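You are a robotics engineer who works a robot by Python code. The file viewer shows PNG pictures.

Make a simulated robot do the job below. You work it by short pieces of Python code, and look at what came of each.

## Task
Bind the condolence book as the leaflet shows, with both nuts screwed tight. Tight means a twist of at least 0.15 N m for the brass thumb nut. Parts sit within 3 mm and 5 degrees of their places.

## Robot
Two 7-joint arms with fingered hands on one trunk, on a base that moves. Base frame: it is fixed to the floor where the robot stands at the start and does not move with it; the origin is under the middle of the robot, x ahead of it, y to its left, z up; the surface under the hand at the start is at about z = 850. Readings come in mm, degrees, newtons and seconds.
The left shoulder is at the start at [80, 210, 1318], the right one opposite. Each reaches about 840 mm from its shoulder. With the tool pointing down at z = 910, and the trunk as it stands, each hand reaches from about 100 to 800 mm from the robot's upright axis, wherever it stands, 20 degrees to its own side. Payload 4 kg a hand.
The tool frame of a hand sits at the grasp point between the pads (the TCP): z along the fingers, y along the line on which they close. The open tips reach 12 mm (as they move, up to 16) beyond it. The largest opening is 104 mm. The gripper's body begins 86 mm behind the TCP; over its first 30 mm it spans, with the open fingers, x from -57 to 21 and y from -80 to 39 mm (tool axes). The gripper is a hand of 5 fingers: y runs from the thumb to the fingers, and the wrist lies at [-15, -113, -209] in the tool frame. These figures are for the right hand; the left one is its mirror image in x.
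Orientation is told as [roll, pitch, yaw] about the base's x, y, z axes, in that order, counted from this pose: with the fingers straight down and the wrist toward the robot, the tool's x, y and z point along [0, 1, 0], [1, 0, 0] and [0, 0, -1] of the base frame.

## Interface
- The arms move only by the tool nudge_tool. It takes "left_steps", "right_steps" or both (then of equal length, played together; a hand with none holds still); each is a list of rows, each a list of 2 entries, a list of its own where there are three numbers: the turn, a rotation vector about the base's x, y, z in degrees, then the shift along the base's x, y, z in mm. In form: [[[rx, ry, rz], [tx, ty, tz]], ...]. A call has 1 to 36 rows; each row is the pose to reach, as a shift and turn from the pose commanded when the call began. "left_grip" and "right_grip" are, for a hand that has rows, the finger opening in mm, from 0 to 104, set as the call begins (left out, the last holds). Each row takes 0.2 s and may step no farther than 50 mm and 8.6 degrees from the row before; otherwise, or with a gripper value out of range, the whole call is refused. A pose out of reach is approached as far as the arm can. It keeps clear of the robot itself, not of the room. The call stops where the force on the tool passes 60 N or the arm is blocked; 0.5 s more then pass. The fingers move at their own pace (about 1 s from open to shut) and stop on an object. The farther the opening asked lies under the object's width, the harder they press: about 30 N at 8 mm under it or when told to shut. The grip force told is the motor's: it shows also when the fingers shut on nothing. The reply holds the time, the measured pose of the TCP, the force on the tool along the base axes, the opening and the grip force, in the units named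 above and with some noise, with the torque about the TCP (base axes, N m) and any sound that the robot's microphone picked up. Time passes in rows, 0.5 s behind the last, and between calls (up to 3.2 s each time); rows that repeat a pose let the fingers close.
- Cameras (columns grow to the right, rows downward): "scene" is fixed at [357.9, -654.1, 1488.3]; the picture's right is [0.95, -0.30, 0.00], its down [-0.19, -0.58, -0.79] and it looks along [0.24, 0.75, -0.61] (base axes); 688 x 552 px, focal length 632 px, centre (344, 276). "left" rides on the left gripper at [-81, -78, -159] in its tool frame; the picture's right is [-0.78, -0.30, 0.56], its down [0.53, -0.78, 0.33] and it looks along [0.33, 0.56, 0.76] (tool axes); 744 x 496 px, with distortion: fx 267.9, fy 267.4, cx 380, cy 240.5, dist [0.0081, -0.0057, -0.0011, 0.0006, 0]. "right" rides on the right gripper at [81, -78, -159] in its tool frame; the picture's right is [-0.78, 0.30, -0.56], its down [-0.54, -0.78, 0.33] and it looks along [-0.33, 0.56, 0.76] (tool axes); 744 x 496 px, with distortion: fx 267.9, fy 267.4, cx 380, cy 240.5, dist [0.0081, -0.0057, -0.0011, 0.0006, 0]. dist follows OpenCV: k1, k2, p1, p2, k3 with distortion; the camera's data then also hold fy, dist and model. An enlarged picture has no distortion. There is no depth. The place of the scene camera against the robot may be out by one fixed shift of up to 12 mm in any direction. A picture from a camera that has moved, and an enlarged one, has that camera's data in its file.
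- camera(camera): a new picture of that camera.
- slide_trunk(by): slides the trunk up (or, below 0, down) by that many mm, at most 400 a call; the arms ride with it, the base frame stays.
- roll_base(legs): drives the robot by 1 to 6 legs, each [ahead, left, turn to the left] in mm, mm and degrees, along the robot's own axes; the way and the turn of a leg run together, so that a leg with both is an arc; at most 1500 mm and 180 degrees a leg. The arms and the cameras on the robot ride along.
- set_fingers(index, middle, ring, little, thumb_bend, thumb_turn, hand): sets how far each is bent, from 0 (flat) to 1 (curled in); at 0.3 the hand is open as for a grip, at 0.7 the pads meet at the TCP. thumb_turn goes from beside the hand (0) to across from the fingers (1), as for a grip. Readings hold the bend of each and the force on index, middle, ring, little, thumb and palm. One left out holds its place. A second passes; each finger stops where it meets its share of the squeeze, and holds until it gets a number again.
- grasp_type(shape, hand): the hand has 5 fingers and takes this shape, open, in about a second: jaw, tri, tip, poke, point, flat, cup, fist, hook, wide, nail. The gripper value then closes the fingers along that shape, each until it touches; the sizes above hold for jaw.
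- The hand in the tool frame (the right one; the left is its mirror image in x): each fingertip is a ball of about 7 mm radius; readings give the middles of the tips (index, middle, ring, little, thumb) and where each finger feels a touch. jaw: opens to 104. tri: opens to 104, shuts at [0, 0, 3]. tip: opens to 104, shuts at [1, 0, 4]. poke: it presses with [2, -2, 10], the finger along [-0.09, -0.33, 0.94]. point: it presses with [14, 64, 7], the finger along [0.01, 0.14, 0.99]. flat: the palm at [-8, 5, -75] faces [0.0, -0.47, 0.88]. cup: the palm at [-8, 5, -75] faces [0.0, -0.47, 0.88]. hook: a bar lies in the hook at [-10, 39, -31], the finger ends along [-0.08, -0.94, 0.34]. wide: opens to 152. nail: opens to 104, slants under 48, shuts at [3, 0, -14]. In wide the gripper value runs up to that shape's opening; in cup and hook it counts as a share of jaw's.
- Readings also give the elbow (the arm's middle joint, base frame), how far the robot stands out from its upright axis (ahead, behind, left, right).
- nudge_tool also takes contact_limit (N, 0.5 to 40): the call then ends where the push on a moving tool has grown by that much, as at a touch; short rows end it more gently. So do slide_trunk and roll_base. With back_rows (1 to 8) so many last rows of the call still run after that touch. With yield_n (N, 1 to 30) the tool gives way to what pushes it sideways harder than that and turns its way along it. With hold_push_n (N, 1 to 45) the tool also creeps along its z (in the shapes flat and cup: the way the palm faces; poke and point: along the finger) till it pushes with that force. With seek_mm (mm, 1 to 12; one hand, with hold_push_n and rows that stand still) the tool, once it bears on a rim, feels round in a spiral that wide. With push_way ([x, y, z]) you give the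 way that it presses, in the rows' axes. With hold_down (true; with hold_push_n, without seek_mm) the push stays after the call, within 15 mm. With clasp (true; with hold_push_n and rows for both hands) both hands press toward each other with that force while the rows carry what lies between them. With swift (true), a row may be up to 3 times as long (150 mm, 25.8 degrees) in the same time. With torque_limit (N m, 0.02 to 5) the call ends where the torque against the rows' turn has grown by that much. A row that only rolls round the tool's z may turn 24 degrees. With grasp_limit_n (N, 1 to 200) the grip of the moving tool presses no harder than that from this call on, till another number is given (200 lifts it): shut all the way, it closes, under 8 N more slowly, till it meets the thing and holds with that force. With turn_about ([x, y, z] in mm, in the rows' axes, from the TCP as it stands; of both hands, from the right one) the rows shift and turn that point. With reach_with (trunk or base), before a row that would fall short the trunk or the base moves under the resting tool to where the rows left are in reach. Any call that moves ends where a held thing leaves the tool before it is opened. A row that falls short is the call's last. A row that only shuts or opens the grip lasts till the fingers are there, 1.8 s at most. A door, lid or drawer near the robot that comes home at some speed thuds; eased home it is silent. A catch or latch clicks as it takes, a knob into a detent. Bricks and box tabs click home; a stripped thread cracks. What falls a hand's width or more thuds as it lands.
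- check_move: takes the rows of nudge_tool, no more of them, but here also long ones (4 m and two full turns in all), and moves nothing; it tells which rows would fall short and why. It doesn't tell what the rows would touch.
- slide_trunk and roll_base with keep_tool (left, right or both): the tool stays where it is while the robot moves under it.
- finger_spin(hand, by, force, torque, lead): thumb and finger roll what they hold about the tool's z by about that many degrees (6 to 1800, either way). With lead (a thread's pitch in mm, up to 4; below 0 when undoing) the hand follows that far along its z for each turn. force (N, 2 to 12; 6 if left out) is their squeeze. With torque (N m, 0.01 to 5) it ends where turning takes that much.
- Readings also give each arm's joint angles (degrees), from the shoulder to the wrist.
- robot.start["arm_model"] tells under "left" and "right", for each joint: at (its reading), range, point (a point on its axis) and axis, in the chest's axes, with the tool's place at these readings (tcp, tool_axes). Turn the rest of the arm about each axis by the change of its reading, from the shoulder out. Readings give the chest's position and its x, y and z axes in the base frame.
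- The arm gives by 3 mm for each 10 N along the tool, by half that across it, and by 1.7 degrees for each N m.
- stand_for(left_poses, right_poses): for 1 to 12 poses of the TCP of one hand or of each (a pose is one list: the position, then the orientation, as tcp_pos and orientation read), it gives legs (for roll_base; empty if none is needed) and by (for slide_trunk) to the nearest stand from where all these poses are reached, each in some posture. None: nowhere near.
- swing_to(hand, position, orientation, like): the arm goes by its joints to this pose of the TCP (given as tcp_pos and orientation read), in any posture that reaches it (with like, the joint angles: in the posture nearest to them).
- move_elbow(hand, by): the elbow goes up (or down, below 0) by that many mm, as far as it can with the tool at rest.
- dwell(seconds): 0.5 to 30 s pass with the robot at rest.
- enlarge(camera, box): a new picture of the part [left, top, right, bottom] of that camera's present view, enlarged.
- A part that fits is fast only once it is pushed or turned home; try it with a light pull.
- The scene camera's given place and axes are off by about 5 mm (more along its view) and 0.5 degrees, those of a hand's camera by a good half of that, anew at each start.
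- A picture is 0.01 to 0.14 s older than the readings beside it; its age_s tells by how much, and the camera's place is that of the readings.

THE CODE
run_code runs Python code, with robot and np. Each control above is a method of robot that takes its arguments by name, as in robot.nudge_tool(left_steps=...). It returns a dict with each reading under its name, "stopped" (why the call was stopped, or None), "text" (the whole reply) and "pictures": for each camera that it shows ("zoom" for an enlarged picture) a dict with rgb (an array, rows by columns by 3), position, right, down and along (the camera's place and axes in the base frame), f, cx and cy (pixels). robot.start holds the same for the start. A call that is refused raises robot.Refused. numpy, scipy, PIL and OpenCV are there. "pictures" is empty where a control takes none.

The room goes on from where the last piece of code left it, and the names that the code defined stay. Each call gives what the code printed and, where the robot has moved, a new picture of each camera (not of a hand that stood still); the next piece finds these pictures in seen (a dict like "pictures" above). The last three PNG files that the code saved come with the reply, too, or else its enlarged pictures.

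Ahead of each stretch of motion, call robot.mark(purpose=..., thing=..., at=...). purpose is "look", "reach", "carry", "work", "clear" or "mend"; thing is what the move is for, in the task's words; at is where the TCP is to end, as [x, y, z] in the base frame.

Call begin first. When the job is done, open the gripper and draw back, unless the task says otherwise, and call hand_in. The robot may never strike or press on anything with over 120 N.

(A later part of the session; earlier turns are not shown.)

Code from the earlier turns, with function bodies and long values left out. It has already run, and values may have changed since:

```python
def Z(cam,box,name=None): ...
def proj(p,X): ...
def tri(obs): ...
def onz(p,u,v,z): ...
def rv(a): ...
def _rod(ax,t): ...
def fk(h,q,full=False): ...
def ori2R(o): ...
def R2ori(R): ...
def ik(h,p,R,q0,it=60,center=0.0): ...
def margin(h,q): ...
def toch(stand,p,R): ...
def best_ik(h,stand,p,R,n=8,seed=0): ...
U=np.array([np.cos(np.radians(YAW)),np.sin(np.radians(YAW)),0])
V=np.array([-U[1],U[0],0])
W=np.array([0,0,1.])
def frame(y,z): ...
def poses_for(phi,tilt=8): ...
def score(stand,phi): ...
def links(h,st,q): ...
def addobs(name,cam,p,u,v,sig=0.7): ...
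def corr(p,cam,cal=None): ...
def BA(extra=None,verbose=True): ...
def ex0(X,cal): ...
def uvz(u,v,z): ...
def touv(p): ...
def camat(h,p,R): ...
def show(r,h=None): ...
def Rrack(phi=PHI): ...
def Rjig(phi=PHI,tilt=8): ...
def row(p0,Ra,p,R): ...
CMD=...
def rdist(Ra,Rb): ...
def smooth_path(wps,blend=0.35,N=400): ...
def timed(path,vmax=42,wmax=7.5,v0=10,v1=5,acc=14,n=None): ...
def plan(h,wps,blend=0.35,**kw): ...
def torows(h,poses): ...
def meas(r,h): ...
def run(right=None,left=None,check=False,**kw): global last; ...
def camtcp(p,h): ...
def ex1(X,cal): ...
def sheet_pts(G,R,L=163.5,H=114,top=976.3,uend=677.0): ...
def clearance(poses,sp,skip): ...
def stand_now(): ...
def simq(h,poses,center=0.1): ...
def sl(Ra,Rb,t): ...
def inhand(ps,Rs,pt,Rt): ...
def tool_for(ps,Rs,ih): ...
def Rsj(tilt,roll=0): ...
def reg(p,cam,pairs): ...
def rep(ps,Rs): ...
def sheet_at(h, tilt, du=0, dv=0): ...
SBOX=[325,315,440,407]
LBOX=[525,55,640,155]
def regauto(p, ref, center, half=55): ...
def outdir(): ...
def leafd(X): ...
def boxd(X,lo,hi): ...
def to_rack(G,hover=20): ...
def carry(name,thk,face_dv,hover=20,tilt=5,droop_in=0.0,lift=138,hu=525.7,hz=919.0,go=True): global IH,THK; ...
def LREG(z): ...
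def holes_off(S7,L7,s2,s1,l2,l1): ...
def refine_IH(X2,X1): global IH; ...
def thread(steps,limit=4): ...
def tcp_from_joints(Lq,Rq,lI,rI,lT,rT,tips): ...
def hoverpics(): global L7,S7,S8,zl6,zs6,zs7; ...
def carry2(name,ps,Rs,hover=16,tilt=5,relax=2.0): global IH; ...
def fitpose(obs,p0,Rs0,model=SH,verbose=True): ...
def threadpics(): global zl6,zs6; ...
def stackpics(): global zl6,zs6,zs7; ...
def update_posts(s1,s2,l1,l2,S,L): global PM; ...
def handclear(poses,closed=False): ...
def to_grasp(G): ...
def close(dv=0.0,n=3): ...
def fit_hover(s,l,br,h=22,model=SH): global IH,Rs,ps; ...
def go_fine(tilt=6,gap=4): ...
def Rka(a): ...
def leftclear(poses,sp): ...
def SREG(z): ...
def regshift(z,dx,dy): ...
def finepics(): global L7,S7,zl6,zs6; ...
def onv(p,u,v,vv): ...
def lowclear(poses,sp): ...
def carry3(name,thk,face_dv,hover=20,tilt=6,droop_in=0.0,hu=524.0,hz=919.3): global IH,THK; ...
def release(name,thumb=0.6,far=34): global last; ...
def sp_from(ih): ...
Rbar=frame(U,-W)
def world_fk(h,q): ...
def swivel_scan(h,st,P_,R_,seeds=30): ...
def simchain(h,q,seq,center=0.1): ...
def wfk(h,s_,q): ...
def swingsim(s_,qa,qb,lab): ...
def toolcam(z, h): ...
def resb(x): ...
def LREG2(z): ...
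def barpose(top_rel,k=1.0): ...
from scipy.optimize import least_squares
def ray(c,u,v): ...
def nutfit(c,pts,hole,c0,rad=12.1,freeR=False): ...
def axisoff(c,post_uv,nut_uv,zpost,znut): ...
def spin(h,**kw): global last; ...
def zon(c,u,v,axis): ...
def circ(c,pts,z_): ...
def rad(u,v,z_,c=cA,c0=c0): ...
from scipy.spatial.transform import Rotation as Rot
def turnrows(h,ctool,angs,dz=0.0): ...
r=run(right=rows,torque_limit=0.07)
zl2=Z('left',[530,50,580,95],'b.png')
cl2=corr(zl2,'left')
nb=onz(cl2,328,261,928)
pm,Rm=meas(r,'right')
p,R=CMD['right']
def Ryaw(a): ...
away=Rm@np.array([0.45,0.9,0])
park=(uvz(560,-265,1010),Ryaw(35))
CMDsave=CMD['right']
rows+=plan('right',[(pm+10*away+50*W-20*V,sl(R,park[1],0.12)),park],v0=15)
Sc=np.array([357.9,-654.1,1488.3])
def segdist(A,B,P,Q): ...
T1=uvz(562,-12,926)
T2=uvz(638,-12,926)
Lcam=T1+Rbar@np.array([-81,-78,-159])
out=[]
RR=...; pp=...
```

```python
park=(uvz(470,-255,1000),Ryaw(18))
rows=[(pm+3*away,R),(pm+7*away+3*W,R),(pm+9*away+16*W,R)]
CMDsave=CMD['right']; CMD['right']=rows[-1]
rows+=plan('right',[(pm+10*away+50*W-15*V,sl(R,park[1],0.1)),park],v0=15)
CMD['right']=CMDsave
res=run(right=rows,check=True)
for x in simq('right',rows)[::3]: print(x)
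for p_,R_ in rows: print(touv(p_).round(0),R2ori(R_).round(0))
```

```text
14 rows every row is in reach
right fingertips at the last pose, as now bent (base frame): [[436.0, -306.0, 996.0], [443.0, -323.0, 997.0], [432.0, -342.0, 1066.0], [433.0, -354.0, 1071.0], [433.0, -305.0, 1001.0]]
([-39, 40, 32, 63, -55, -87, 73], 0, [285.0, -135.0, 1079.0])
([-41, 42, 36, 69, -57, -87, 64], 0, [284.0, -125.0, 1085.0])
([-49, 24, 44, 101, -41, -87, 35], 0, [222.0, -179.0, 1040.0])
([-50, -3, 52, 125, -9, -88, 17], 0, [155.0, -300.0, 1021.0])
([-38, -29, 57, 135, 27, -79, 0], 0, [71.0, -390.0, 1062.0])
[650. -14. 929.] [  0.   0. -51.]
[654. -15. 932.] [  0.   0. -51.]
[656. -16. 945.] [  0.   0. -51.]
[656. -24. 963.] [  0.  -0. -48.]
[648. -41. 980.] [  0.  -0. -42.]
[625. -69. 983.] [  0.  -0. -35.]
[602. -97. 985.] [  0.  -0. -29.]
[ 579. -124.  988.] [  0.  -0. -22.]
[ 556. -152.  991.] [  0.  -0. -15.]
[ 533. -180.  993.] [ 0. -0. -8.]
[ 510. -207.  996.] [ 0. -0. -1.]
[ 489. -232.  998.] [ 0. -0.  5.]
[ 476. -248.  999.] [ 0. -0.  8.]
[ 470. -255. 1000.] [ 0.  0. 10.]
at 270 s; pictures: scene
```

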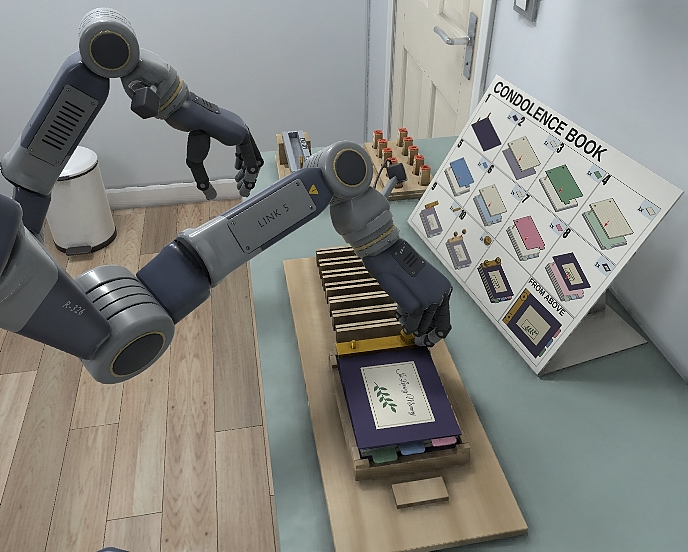

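```python
park=(uvz(488,-255,1000),Ryaw(21))
rows=[(pm+3*away,R),(pm+7*away+3*W,R),(pm+9*away+16*W,R)]
CMDsave=CMD['right']; CMD['right']=rows[-1]
rows+=plan('right',[(pm+10*away+50*W-15*V,sl(R,park[1],0.1)),park],v0=15)
CMD['right']=CMDsave
robot.mark(purpose='clear',thing='brass thumb nut',at=list(map(float,park[0])))
r=run(right=rows)
zl=Z('left',LBOX,'b.png'); zs=Z('scene',SBOX,'c.png'); zr=Z('right',[150,20,330,140],'a.png')
```

```text
right uvz [654.7 -18.3 935.2] err [166.7 236.7 -64.8] [  0.33  -0.34 -64.3 ] F [1.4, -0.6, 3.0] T [0.0, 0.05, 0.01] w 0.5 g 20.1 [0.0, 3.2, 0.1, 0.0, 0.0, 0.1]
   q [-38.1, 40.1, 29.8, 63.1, -54.6, -87.5, 72.7] elbow [285.2, -133.9, 1077.2]
stopped stopped in row 4 (right hand): the held thing left the tool; the commanded pose is now the measured one t 270.9 {'right_touch': [None, [-10.3, -6.2, 4.5], None, None, None], "right joints allow a turn about the tool's z of": [60.0, -190.0], 'stopped in row 4 (right hand)': 'the held thing left the tool; the commanded pose is now the measured one'}
at 271 s; pictures: scene, right, b.png, c.png, a.png
```

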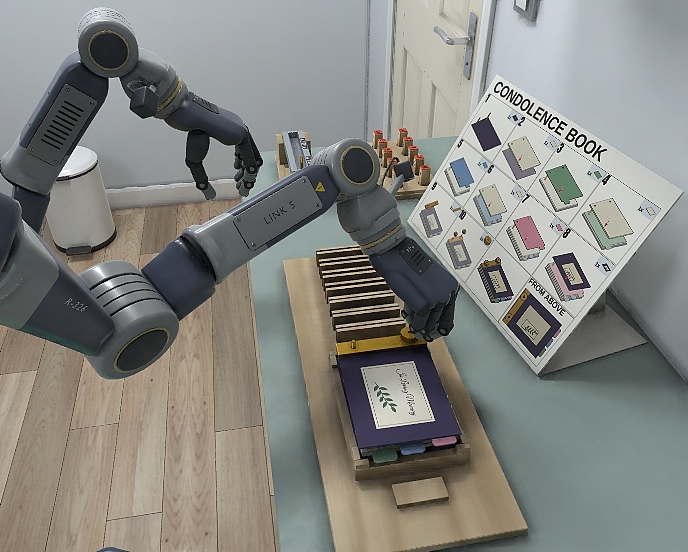

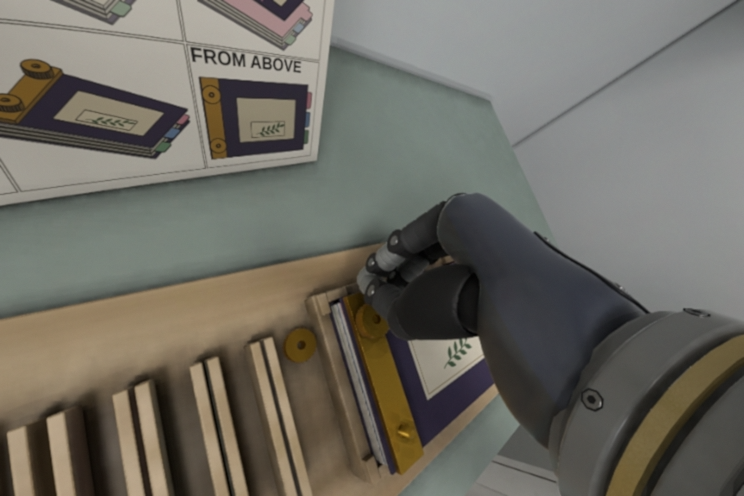

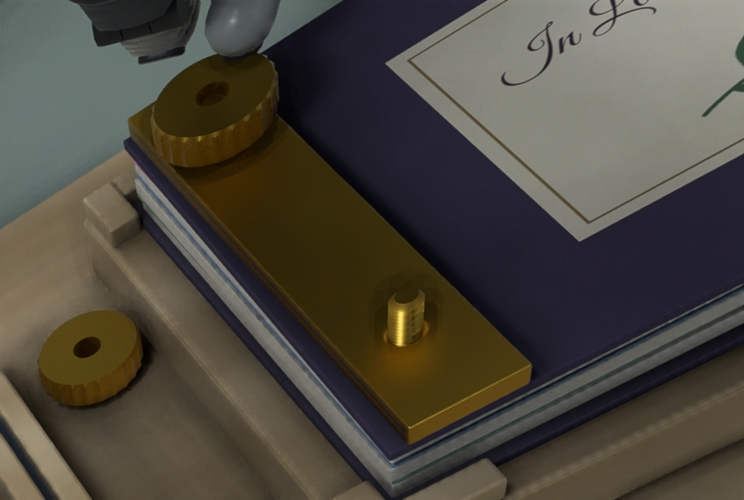

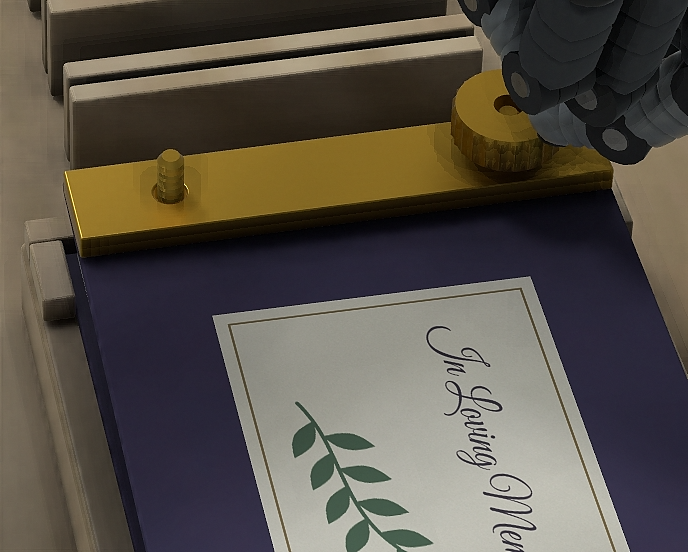

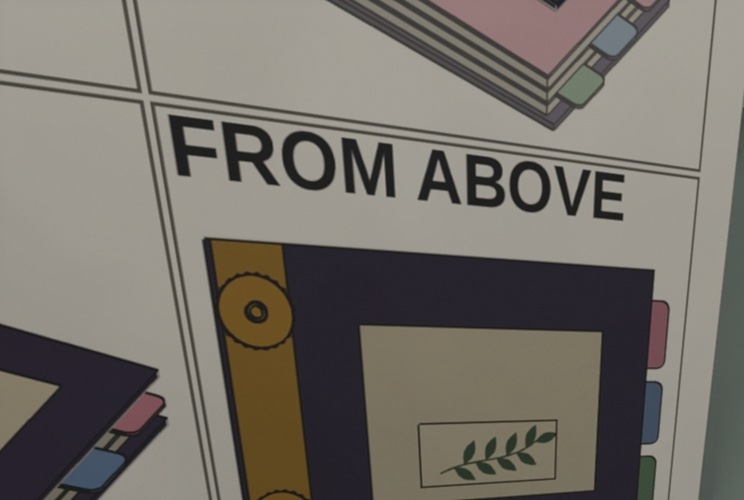

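```python
p,R=CMD['right']
rows=plan('right',[(p+2*away+20*W,R),(p+3*away+45*W-15*V,sl(R,park[1],0.1)),park],v0=10)
for p_,R_ in rows[:4]: print(touv(p_).round(0),R2ori(R_).round(0))
r=run(right=rows)
zl=Z('left',LBOX,'b.png'); zs=Z('scene',SBOX,'c.png'); zr=Z('right',[150,20,330,140],'a.png')
```

```text
[656. -20. 950.] [  0.  -0. -51.]
[657. -30. 972.] [  0.  -0. -46.]
[644. -52. 982.] [  0.  -0. -40.]
[624. -78. 984.] [  0.  -0. -33.]
right uvz [ 487.5 -254.5  997.8] err [-0.5  0.5 -2.2] [ 0.12 -0.07 -0.2 ] F [0.2, -0.5, 0.3] T [0.01, 0.02, 0.0] w 0.0 g 20.1 [0.0, 0.0, 0.0, 0.0, 0.0, 0.0]
   q [-22.5, -14.8, 53.2, 131.7, 28.0, -87.1, -19.7] elbow [95.9, -318.7, 1034.8]
stopped None t 273.8 {"right joints allow a turn about the tool's z of": [80.0, -30.0]}
at 274 s; pictures: scene, right, b.png, c.png, a.png
```

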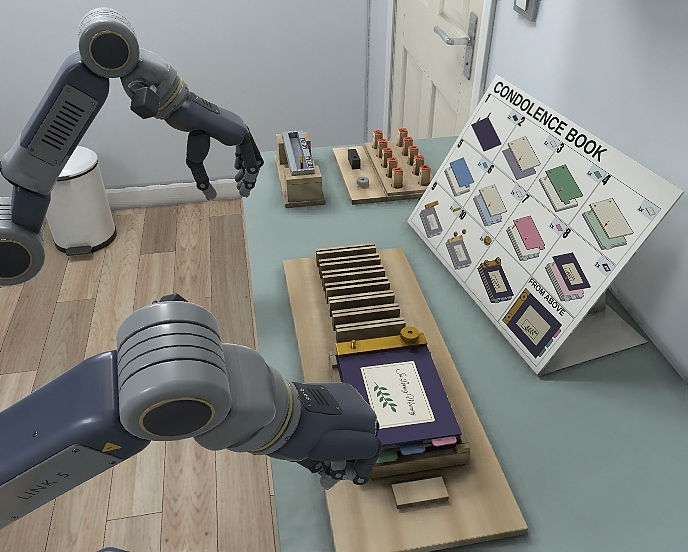

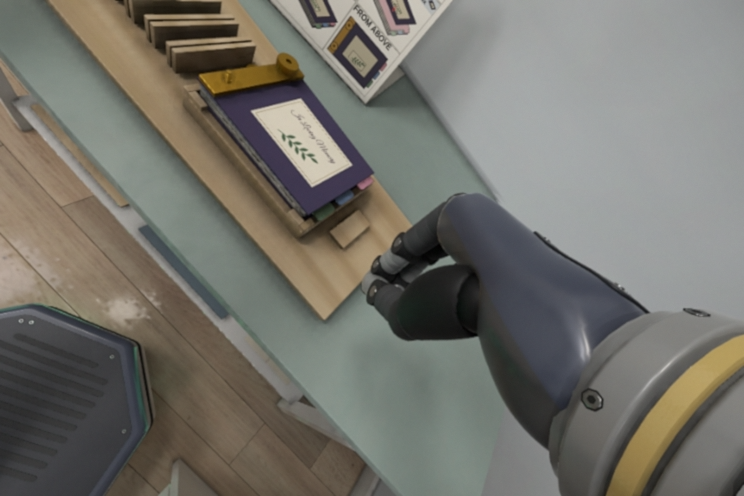

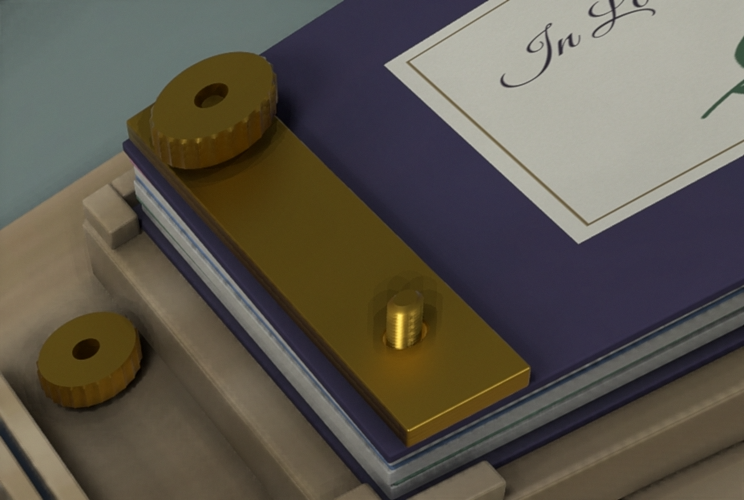

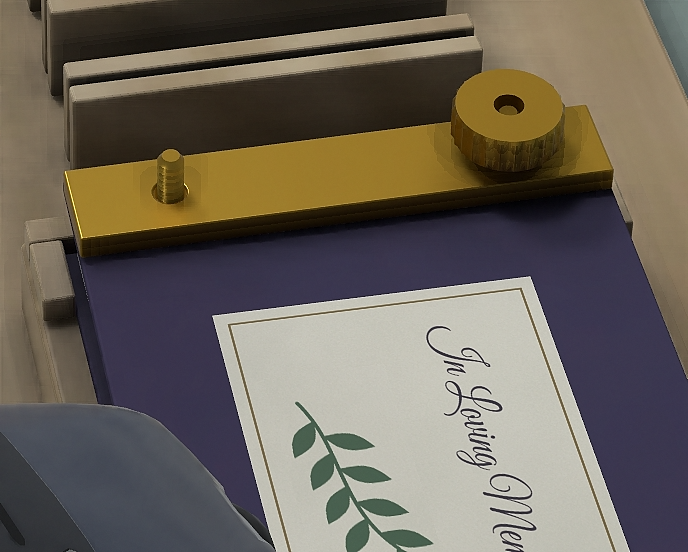

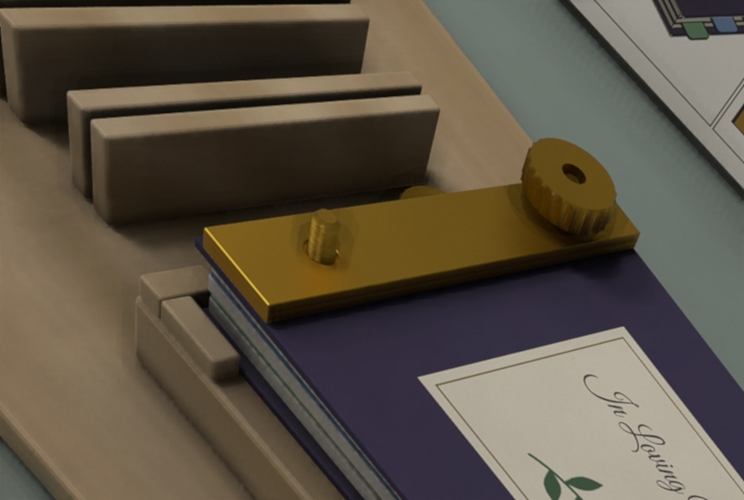

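```python
cl=corr(zl,'left'); cs=corr(zs,'scene'); cr=corr(zr,'right')
print('nutA L',touv(onz(cl,86,349,873.5)))
x,e=tri([(cl,405,299),(cs,170,156),(cr,323,214)]); print('p1top',touv(x),e); P1=x
print('  L',touv(onz(cl,405,299,926)),'S',touv(onz(cs,170,156,926)),'R',touv(onz(cr,323,214,926)))
x,e=tri([(cl,211,96),(cs,509,104),(cr,573,173)]); print('nut2',touv(x),e)
x,e=tri([(cs,481,50),(cr,439,108)]); print('wall top +u,-v corner',touv(x),e)
x,e=tri([(cs,473,28),(cr,421,85)]); print('wall2 top +u,-v corner',touv(x),e)
print('jig bracket', touv(onz(cl,84,203,890)),touv(onz(cl,110,232,890)), 'jig edge',touv(onz(cl,82,222,884)),touv(onz(cl,330,497,884)))
print('cover edge',touv(onz(cl,123,146,909.3)),touv(onz(cl,390,459,909.3)))
print(touv(CMD['left'][0]),R2ori(CMD['left'][1]))
RL=Rbar
wpsL=[(uvz(560,75,985),sl(CMD['left'][1],RL,0.7)),(uvz(636,25,950),RL),(uvz(636.5,24.5,935),RL)]
rowsL=plan('left',wpsL)
res=run(left=rowsL,check=True)
for x in simq('left',rowsL+[(uvz(636.5,24.5,873),RL),(uvz(560,-12,935),RL)]): print(x)
```

```text
nutA L [636.68  23.91 873.5 ]
p1top [560.59 -12.99 926.71] [0.33, 0.74, 0.92]
  L [561.27 -13.62 926.  ] S [561.14 -13.06 926.  ] R [560.77 -11.49 926.  ]
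nut2 [637.3  -12.58 928.91] [0.3, 0.43, 0.49]
wall top +u,-v corner [649.69  48.15 889.77] [0.18, 0.18]
wall2 top +u,-v corner [649.93  56.67 889.45] [0.23, 0.23]
jig bracket [667.75   7.96 890.  ] [653.62   7.56 890.  ] jig edge [667.88   9.33 884.  ] [552.44   5.36 884.  ]
cover edge [658.59  -0.51 909.3 ] [538.81   0.46 909.3 ]
[ 421.  191. 1052.] [ 0.  0. -0.]
10 rows every row is in reach
left fingertips at the last pose, as now bent (base frame): [[653.0, -70.0, 931.0], [656.0, -53.0, 932.0], [658.0, -37.0, 936.0], [663.0, -23.0, 948.0], [610.0, -58.0, 933.0]]
([-3, 15, -7, 122, 3, -100, 0], 0, [147.0, 139.0, 1024.0])
([-6, 16, -9, 118, 2, -97, 2], 0, [153.0, 138.0, 1026.0])
([-9, 18, -11, 111, 0, -92, 6], 0, [164.0, 136.0, 1028.0])
([-12, 21, -13, 105, -1, -88, 9], 0, [179.0, 133.0, 1032.0])
([-14, 24, -14, 97, -2, -84, 12], 0, [195.0, 128.0, 1038.0])
([-17, 28, -15, 89, -2, -80, 15], 0, [213.0, 122.0, 1045.0])
([-20, 32, -16, 79, -2, -75, 17], 0, [234.0, 114.0, 1056.0])
([-22, 37, -16, 70, -1, -70, 18], 0, [253.0, 105.0, 1068.0])
([-23, 39, -16, 64, -1, -66, 19], 0, [263.0, 100.0, 1075.0])
([-23, 39, -16, 62, -2, -65, 20], 0, [262.0, 99.0, 1074.0])
([-24, 37, -17, 53, -3, -54, 22], 0, [253.0, 99.0, 1068.0])
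([-27, 27, -19, 80, -7, -72, 26], 0, [209.0, 103.0, 1044.0])
at 274 s; pictures: scene
```

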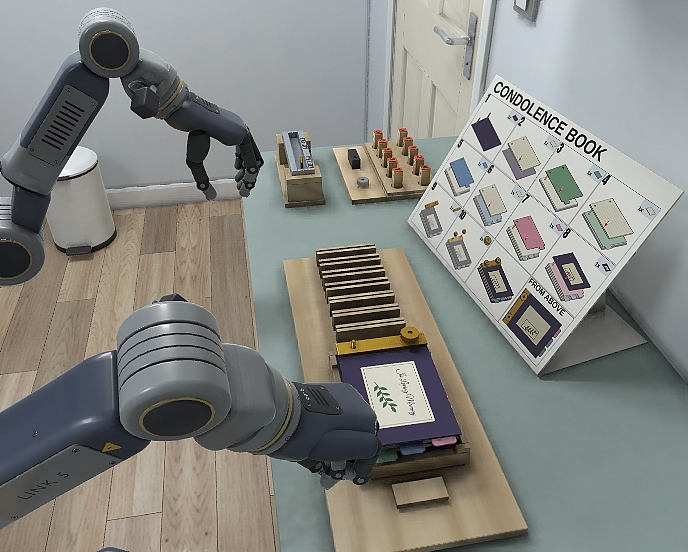

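```python
robot.mark(purpose='reach',thing='second brass thumb nut',at=list(map(float,uvz(636.7,24,875))))
r=run(left=rowsL,right=[CMD['right']]*len(rowsL),right_grip=50,left_grip=60)
r=robot.grasp_type(shape='tip',hand='left'); last=r
show(r,'left')
zl=Z('left',[330,245,454,328],'b.png'); zs=Z('scene',[350,270,450,350],'c.png'); zr=Z('right',[200,10,320,90],'a.png')
```

```text
right uvz [ 487.  -252.5  996.9] err [-1.   2.5 -3.1] [ 0.1   0.02 -0.3 ] F [0.3, -0.6, -0.2] T [0.01, -0.04, -0.04] w 50.0 g 0.1 [0.1, 0.0, 0.0, 0.0, 0.1, 0.1]
   q [-22.5, -15.3, 52.7, 131.8, 27.8, -86.8, -19.2] elbow [98.6, -321.6, 1036.1]
left uvz [635.7  24.2 935.3] err [-0.8 -0.3  0.3] [ 0.28 -0.14  0.2 ] F [0.1, 0.7, -0.2] T [-0.01, 0.01, -0.02] w 59.4 g 0.1 [0.0, 0.0, 0.1, 0.0, 0.1, 0.1]
   q [-23.7, 38.0, -16.1, 63.8, -2.7, -65.4, 20.3] elbow [260.4, 101.4, 1068.9]
stopped None t 276.7 {"left joints allow a turn about the tool's z of": [90.0, -80.0], "right joints allow a turn about the tool's z of": [80.0, -30.0]}
stopped : None
time : 277.6
left_tcp_pos : [633.1, -61.3, 935.4]
left_orientation : [0.3, -0.1, -7.5]
left_contact_force : [-0.5, 0.2, 0.4]
left_torque : [-0.02, -0.01, 0.0]
left_width : 93.2
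left_grip_force : 0.0
left_finger forces : [0.0, 0.0, 0.1, 0.0, 0.1, 0.0]
left_fingertips : [[0.4, 57.4, 1.5], [9.6, -3.8, -42.9], [24.7, -7.6, -52.4], [36.9, -9.1, -57.8], [-0.3, -58.9, 1.5]]
left_joint angles : [-23.8, 38.0, -16.1, 63.8, -2.7, -65.4, 20.3]
left_elbow : [260.4, 101.4, 1068.9]
robot x, y, heading : [56.5, -94.0, 12.2]
chest position : [60.1, -93.3, 1319.5]
at 279 s; pictures: scene, right, left, b.png, c.png, a.png
```

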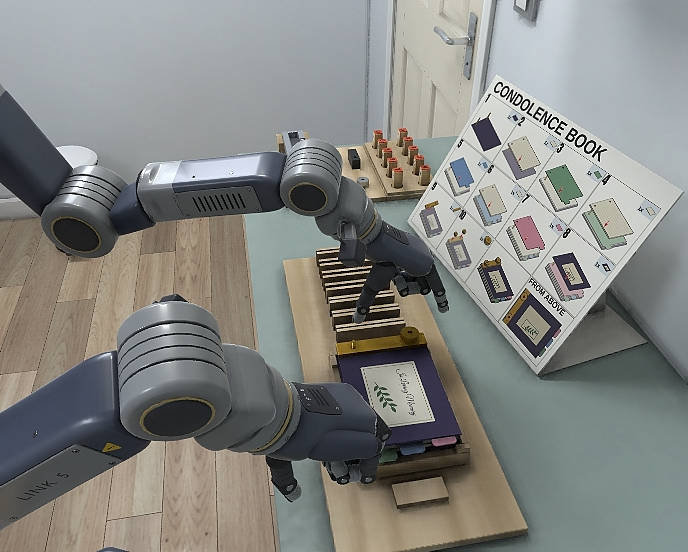

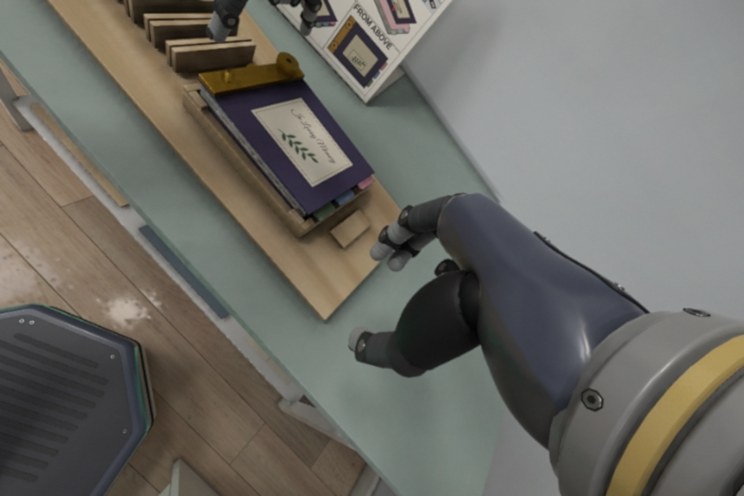

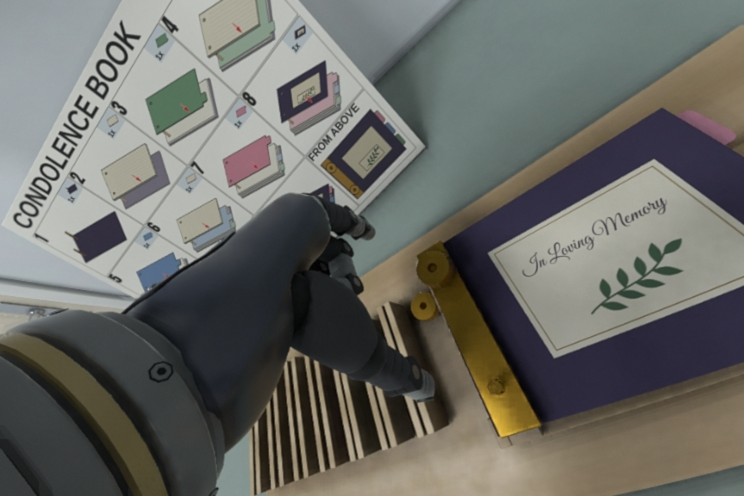

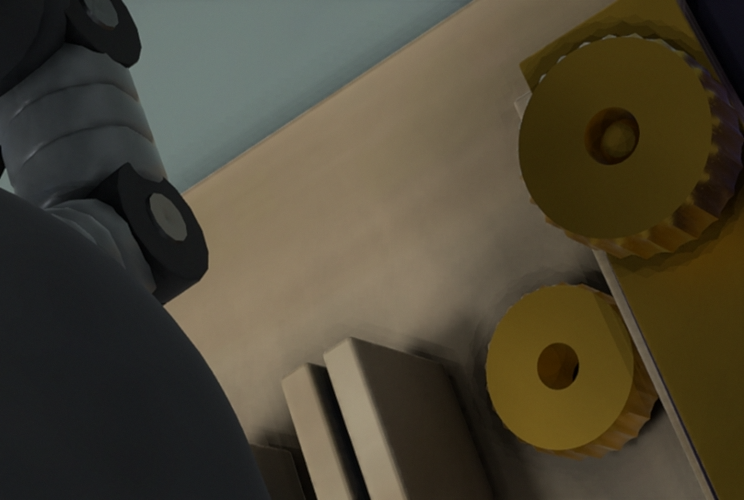

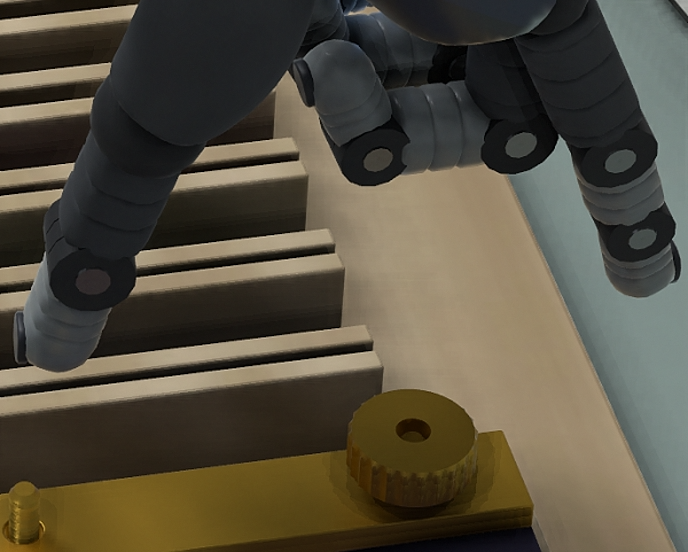

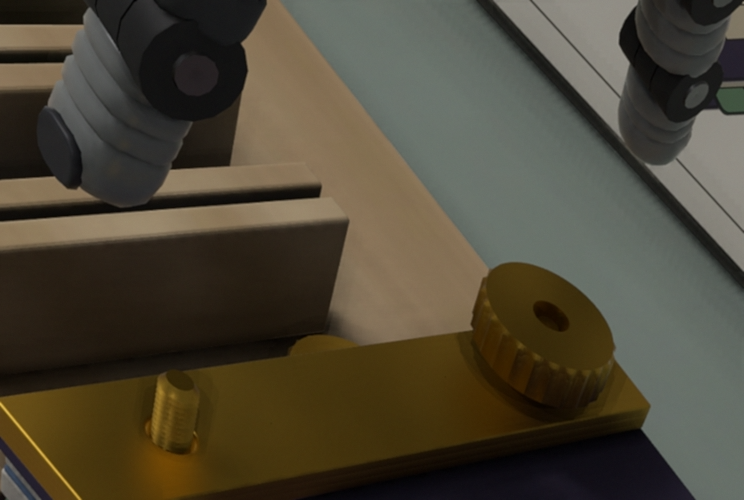

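```python
cl=corr(zl,'left'); cs=corr(zs,'scene'); cr=corr(zr,'right')
pm,Rm=meas(r,'left'); t=toolcam(zl,'left')
x,e=tri([(cl,611,136),(cs,413,430),(cr,551,316)]); print('nut2',touv(x),e); n2=x
print('nut2 L@928.7',touv(onz(cl,611,136,928.7)))
print('nutA L@873.5',touv(onz(cl,558,366,873.5)), 'tool',[onz(t,558,366,z_).round(1) for z_ in (58,60,62,64)])
x,e=tri([(cl,167,216),(cs,378,160)]); print('middle DIP',touv(x),Rm.T@(x-pm),e)
x,e=tri([(cl,104,15),(cs,520,146)]); print('middle PIP',touv(x),Rm.T@(x-pm),e)
x,e=tri([(cs,645,259),(cr,657,127)]); print('index tip',touv(x),Rm.T@(x-pm),e)
x,e=tri([(cs,60,335),(cr,122,158)]); print('thumb tip',touv(x),Rm.T@(x-pm),e)
x,e=tri([(cl,351,338),(cs,382,367),(cr,347,217)]); print('wall corner',touv(x),e)
for z_ in (868,872,876,880):
    print(z_,circ(cl,[(486,365),(500,318),(540,288),(497,410),(530,442),(570,450),(610,425),(632,385)],z_))
```

```text
nut2 [637.32 -11.48 929.98] [1.18, 1.85, 2.09]
nut2 L@928.7 [636.67 -10.94 928.7 ]
nutA L@873.5 [635.25  26.68 873.5 ] tool [array([ 2.1, -1.4, 58. ]), array([ 2.8, -0.7, 60. ]), array([ 3.5, -0. , 62. ]), array([ 4.3,  0.7, 64. ])]
middle DIP [639.32  28.45 962.64] [  4.5    3.77 -27.21] [0.09, 0.09]
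middle PIP [668.81  30.22 960.88] [  6.15  33.27 -25.39] [0.29, 0.29]
index tip [694.98  23.9  934.27] [-0.39 59.37  1.23] [1.13, 1.13]
thumb tip [574.74  20.55 935.81] [ -3.31 -60.87  -0.54] [1.52, 1.52]
wall corner [648.93  48.3  892.04] [1.31, 2.06, 2.17]
868 [637.33  28.64  12.42]
872 [635.92  27.14  12.2 ]
876 [634.52  25.64  11.99]
880 [633.12  24.15  11.77]
at 279 s; pictures: none, as the robot has not moved
```

```python
p,R=CMD['left']
q=p+2.8*V-0.5*U
rows=plan('left',[(q-25*W,R),(q-53*W,R)],vmax=18)
print(len(rows))
r=run(left=rows,left_grip=44)
show(r,'left')
zl=Z('left',[330,245,454,328],'b.png'); zs=Z('scene',[350,290,450,370],'c.png')
```

```text
4
left uvz [633.9  27.4 882.6] err [-2.1  0.1  0.6] [ 0.28 -0.14  0.2 ] F [0.2, -0.5, -0.4] T [0.01, -0.01, 0.01] w 37.7 g 0.0 [0.0, 0.0, 0.1, 0.0, 0.1, 0.1]
   q [-23.8, 35.6, -16.3, 57.2, -3.7, -56.5, 21.4] elbow [250.5, 103.7, 1062.3]
stopped None t 282.3 {"left joints allow a turn about the tool's z of": [80.0, -70.0]}
stopped : None
time : 282.3
left_tcp_pos : [631.9, -57.8, 882.6]
left_orientation : [0.3, -0.1, -7.5]
left_contact_force : [0.2, -0.5, -0.4]
left_torque : [0.01, -0.01, 0.01]
left_width : 37.7
left_grip_force : 0.0
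left_finger forces : [0.0, 0.0, 0.1, 0.0, 0.1, 0.1]
left_fingertips : [[-1.1, 20.6, 2.5], [9.5, -3.8, -47.8], [24.9, -6.6, -56.1], [36.2, -8.3, -63.3], [-0.2, -25.8, 3.2]]
left_joint angles : [-23.8, 35.6, -16.3, 57.2, -3.7, -56.5, 21.4]
left_elbow : [250.5, 103.7, 1062.3]
robot x, y, heading : [56.5, -94.0, 12.2]
chest position : [60.1, -93.3, 1319.5]
left joints allow a turn about the tool's z of : [80.0, -70.0]
at 283 s; pictures: scene, left, b.png, c.png
```

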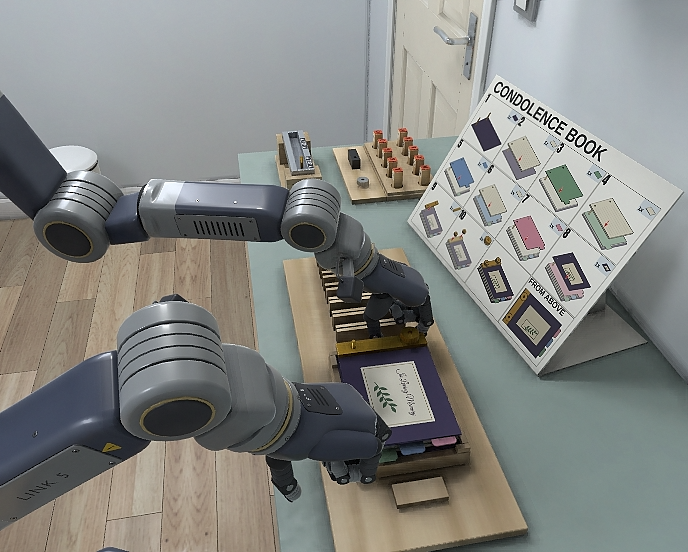

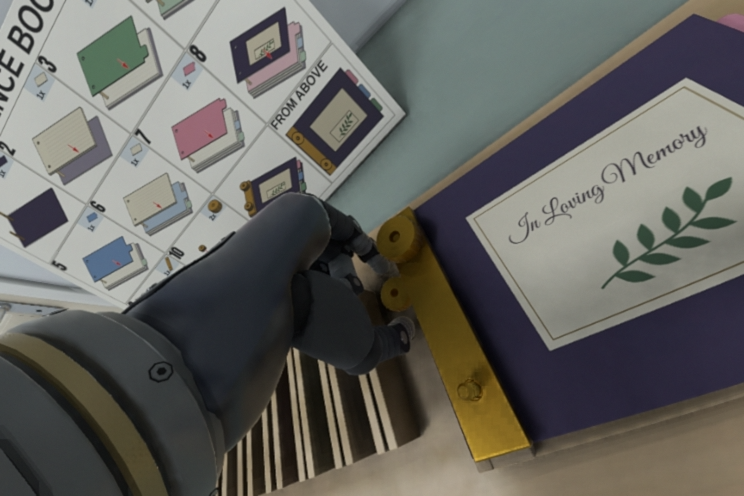

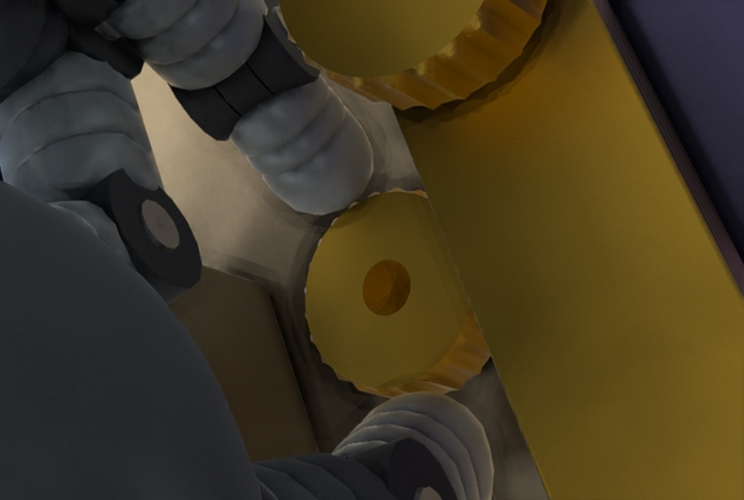

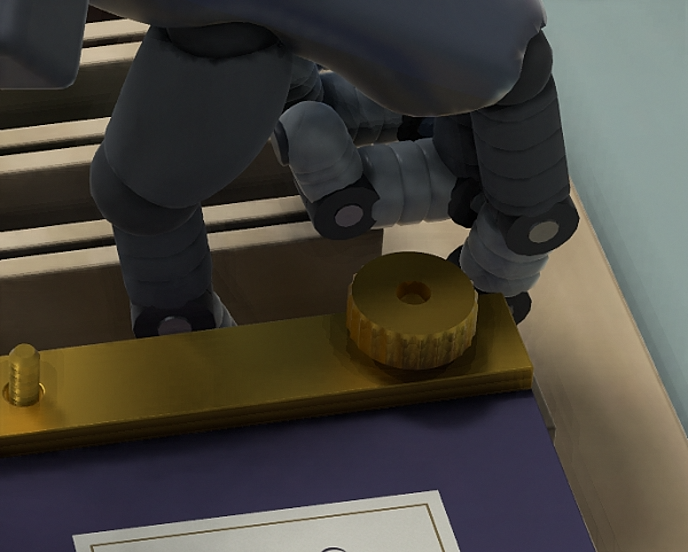

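```python
t=toolcam(zl,'left')
pts=[(306,290),(315,250),(335,215),(385,192),(415,192),(312,335),(335,373),(368,391),(420,378),(450,350),(470,315)]
def circT(c,pts,z_):
    X=np.array([onz(c,u,v,z_)[:2] for u,v in pts])
    s=least_squares(lambda x: np.linalg.norm(X-x[:2],axis=1)-x[2],np.r_[X.mean(0),12]); return s.x.round(2)
for z_ in (4,6,8,10,12): print(z_,onz(t,386,287,z_).round(1),circT(t,pts,z_))
print('index',onz(t,322,163,3.5),'pred',proj(t,np.array([-1.1,20.6,2.5])),proj(t,np.array([-0.2,-25.8,3.2])))
print('thumb',onz(t,440,445,3))
print(touv(CMD['left'][0]))
```

```text
4 [-1.6 -1.9  4. ] [-1.65 -1.94 11.81]
6 [-0.6 -0.9  6. ] [-0.72 -1.02 11.96]
8 [ 0.3 -0.   8. ] [ 0.21 -0.1  12.1 ]
10 [ 1.2  0.9 10. ] [ 1.14  0.82 12.25]
12 [ 2.1  1.8 12. ] [ 2.07  1.74 12.39]
index [ 0.6 16.8  3.5] pred [[319.16 128.68]] [[442.84 482.89]]
thumb [ -1.58 -21.97   3.  ]
[636.   27.3 882. ]
at 283 s; pictures: none, as the robot has not moved
```

```python
r=robot.dwell(seconds=0.5); last=r
show(r,'left')
zl=Z('left',[330,245,454,328],'b.png')
```

```text
stopped : None
time : 283.0
left_tcp_pos : [632.1, -58.1, 882.8]
left_orientation : [0.3, -0.1, -7.5]
left_contact_force : [1.4, -0.1, 0.0]
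left_torque : [0.01, 0.03, -0.02]
left_width : 44.4
left_grip_force : 0.1
left_finger forces : [0.1, 0.0, 0.1, 0.1, 0.1, 0.0]
left_fingertips : [[0.9, 28.8, 3.6], [9.5, -3.8, -47.8], [25.4, -6.9, -55.1], [35.2, -8.1, -62.4], [0.2, -30.1, 3.9]]
left_joint angles : [-23.8, 35.6, -16.3, 57.2, -3.7, -56.5, 21.5]
left_elbow : [248.7, 103.1, 1066.9]
robot x, y, heading : [56.5, -94.0, 12.2]
chest position : [60.1, -93.3, 1319.5]
left_mean force : [0.08, -0.07, 0.13]
right_mean force : [-0.05, -0.21, 0.34]
at 283 s; pictures: scene, b.png
```

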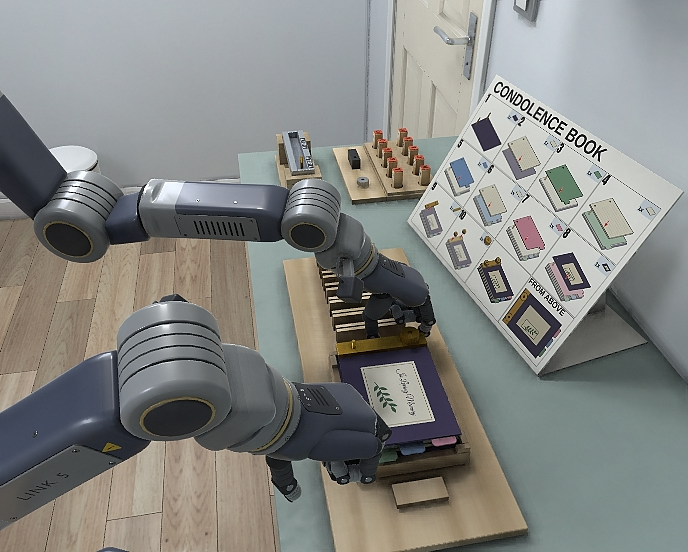

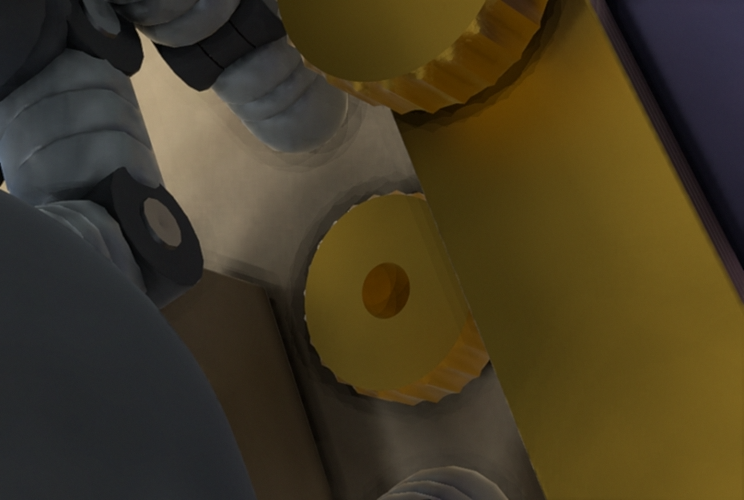

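```python
p,R=CMD['left']
rows=[(p-d*W,R) for d in (4,7,8.2)]
r=run(left=rows,contact_limit=3)
p,R=CMD['left']
r=run(left=[(p,R)]*2,left_grip=0,grasp_limit_n=8)
show(r,'left')
zl=Z('left',[330,245,454,328],'b.png')
```

```text
left uvz [635.2  26.9 875.8] err [-0.8 -0.4  2. ] [ 0.36 -0.35  0.2 ] F [0.0, 0.0, 2.0] T [-0.02, -0.04, -0.03] w 44.6 g 0.1 [1.2, 0.0, 0.0, 0.0, 0.7, 0.1]
   q [-23.9, 35.6, -16.3, 55.7, -3.9, -55.0, 21.7] elbow [248.7, 103.1, 1066.9]
stopped None t 283.9 {'left_touch': [[-3.2, 30.9, 12.5], None, None, None, [-3.6, -33.0, 11.9]], "left joints allow a turn about the tool's z of": [70.0, -70.0]}
left uvz [635.5  27.2 876.2] err [-0.5 -0.1  2.4] [ 0.36 -0.35  0.2 ] F [0.4, -1.0, 3.3] T [-0.01, -0.05, -0.01] w 32.7 g 0.0 [1.9, 0.0, 0.1, 0.0, 1.0, 0.0]
   q [-23.9, 35.7, -16.3, 55.6, -3.8, -55.0, 21.7] elbow [249.6, 103.5, 1064.7]
stopped None t 284.8 {'left_mean force': [-0.02, -0.14, 2.55], 'left_touch': [[-2.6, 24.6, 12.4], None, None, None, [-4.2, -27.2, 11.5]], 'right_mean force': [-0.12, -0.04, -0.09], "left joints allow a turn about the tool's z of": [70.0, -70.0]}
stopped : None
time : 284.8
left_tcp_pos : [633.4, -58.2, 876.2]
left_orientation : [0.4, -0.3, -7.5]
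left_contact_force : [0.4, -1.0, 3.3]
left_torque : [-0.01, -0.05, -0.01]
left_width : 32.7
left_grip_force : 0.0
left_finger forces : [1.9, 0.0, 0.1, 0.0, 1.0, 0.0]
left_fingertips : [[0.0, 23.1, 3.6], [9.5, -3.8, -47.8], [25.4, -6.9, -55.1], [35.2, -8.1, -62.4], [0.2, -22.6, 2.2]]
left_joint angles : [-23.9, 35.7, -16.3, 55.6, -3.8, -55.0, 21.7]
left_elbow : [249.6, 103.5, 1064.7]
robot x, y, heading : [56.5, -94.0, 12.2]
chest position : [59.7, -93.3, 1319.5]
left_mean force : [-0.02, -0.14, 2.55]
left_touch : [[-2.6, 24.6, 12.4], None, None, None, [-4.2, -27.2, 11.5]]
right_mean force : [-0.12, -0.04, -0.09]
left joints allow a turn about the tool's z of : [70.0, -70.0]
at 285 s; pictures: scene, left, b.png
```

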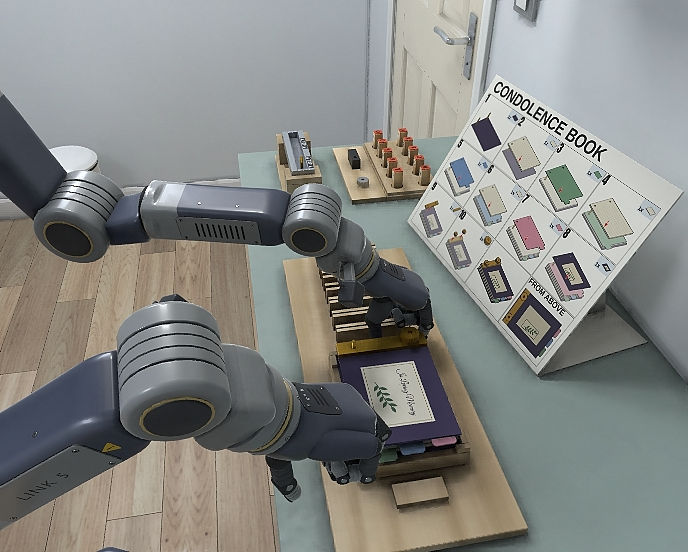

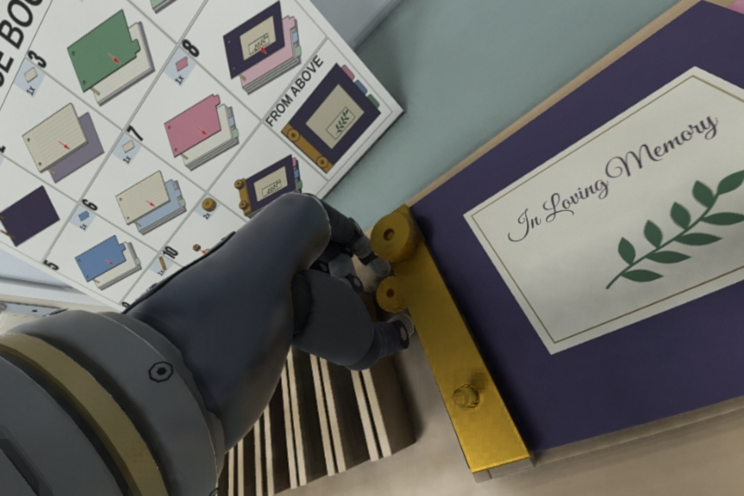

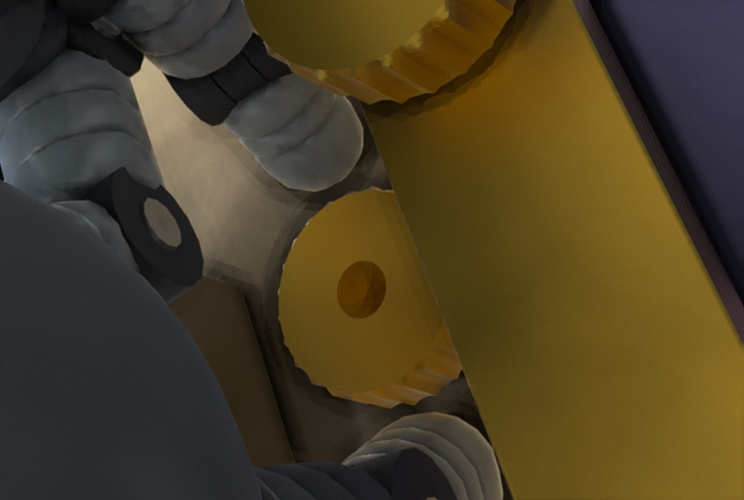

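```python
p,R=CMD['left']
r=run(left=[(p+1.0*W,R)]*4,left_grip=0,grasp_limit_n=8)
show(r,'left')
zl=Z('left',[330,245,454,328],'b.png')
```

```text
left uvz [633.7  27.  875.9] err [-2.3 -0.3  1.1] [ 0.28 -0.14  0.1 ] F [0.0, 0.0, 1.7] T [-0.02, 0.0, -0.02] w 20.4 g 7.8 [8.7, 0.1, 0.0, 0.0, 8.3, 0.0]
   q [-23.9, 35.6, -16.3, 55.8, -3.9, -55.2, 21.7] elbow [251.6, 101.6, 1067.1]
stopped None t 286.1 {'left_mean force': [0.46, 0.1, 2.76], 'left_touch': [[-2.3, 13.3, 4.8], None, None, None, [-0.7, -12.6, 4.2]], 'right_mean force': [-0.1, 0.22, -0.09], "left joints allow a turn about the tool's z of": [80.0, -70.0]}
stopped : None
time : 286.1
left_tcp_pos : [631.6, -58.1, 875.9]
left_orientation : [0.3, -0.1, -7.6]
left_contact_force : [0.0, 0.0, 1.7]
left_torque : [-0.02, 0.0, -0.02]
left_width : 20.4
left_grip_force : 7.8
left_finger forces : [8.7, 0.1, 0.0, 0.0, 8.3, 0.0]
left_fingertips : [[-1.1, 17.9, 4.6], [9.1, -3.7, -53.4], [24.5, -7.6, -60.6], [36.5, -7.2, -66.9], [-0.9, -17.8, 3.1]]
left_joint angles : [-23.9, 35.6, -16.3, 55.8, -3.9, -55.2, 21.7]
left_elbow : [251.6, 101.6, 1067.1]
robot x, y, heading : [56.5, -94.0, 12.2]
chest position : [59.7, -93.2, 1319.5]
left_mean force : [0.46, 0.1, 2.76]
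left_touch : [[-2.3, 13.3, 4.8], None, None, None, [-0.7, -12.6, 4.2]]
right_mean force : [-0.1, 0.22, -0.09]
left joints allow a turn about the tool's z of : [80.0, -70.0]
at 286 s; pictures: scene, left, b.png
```

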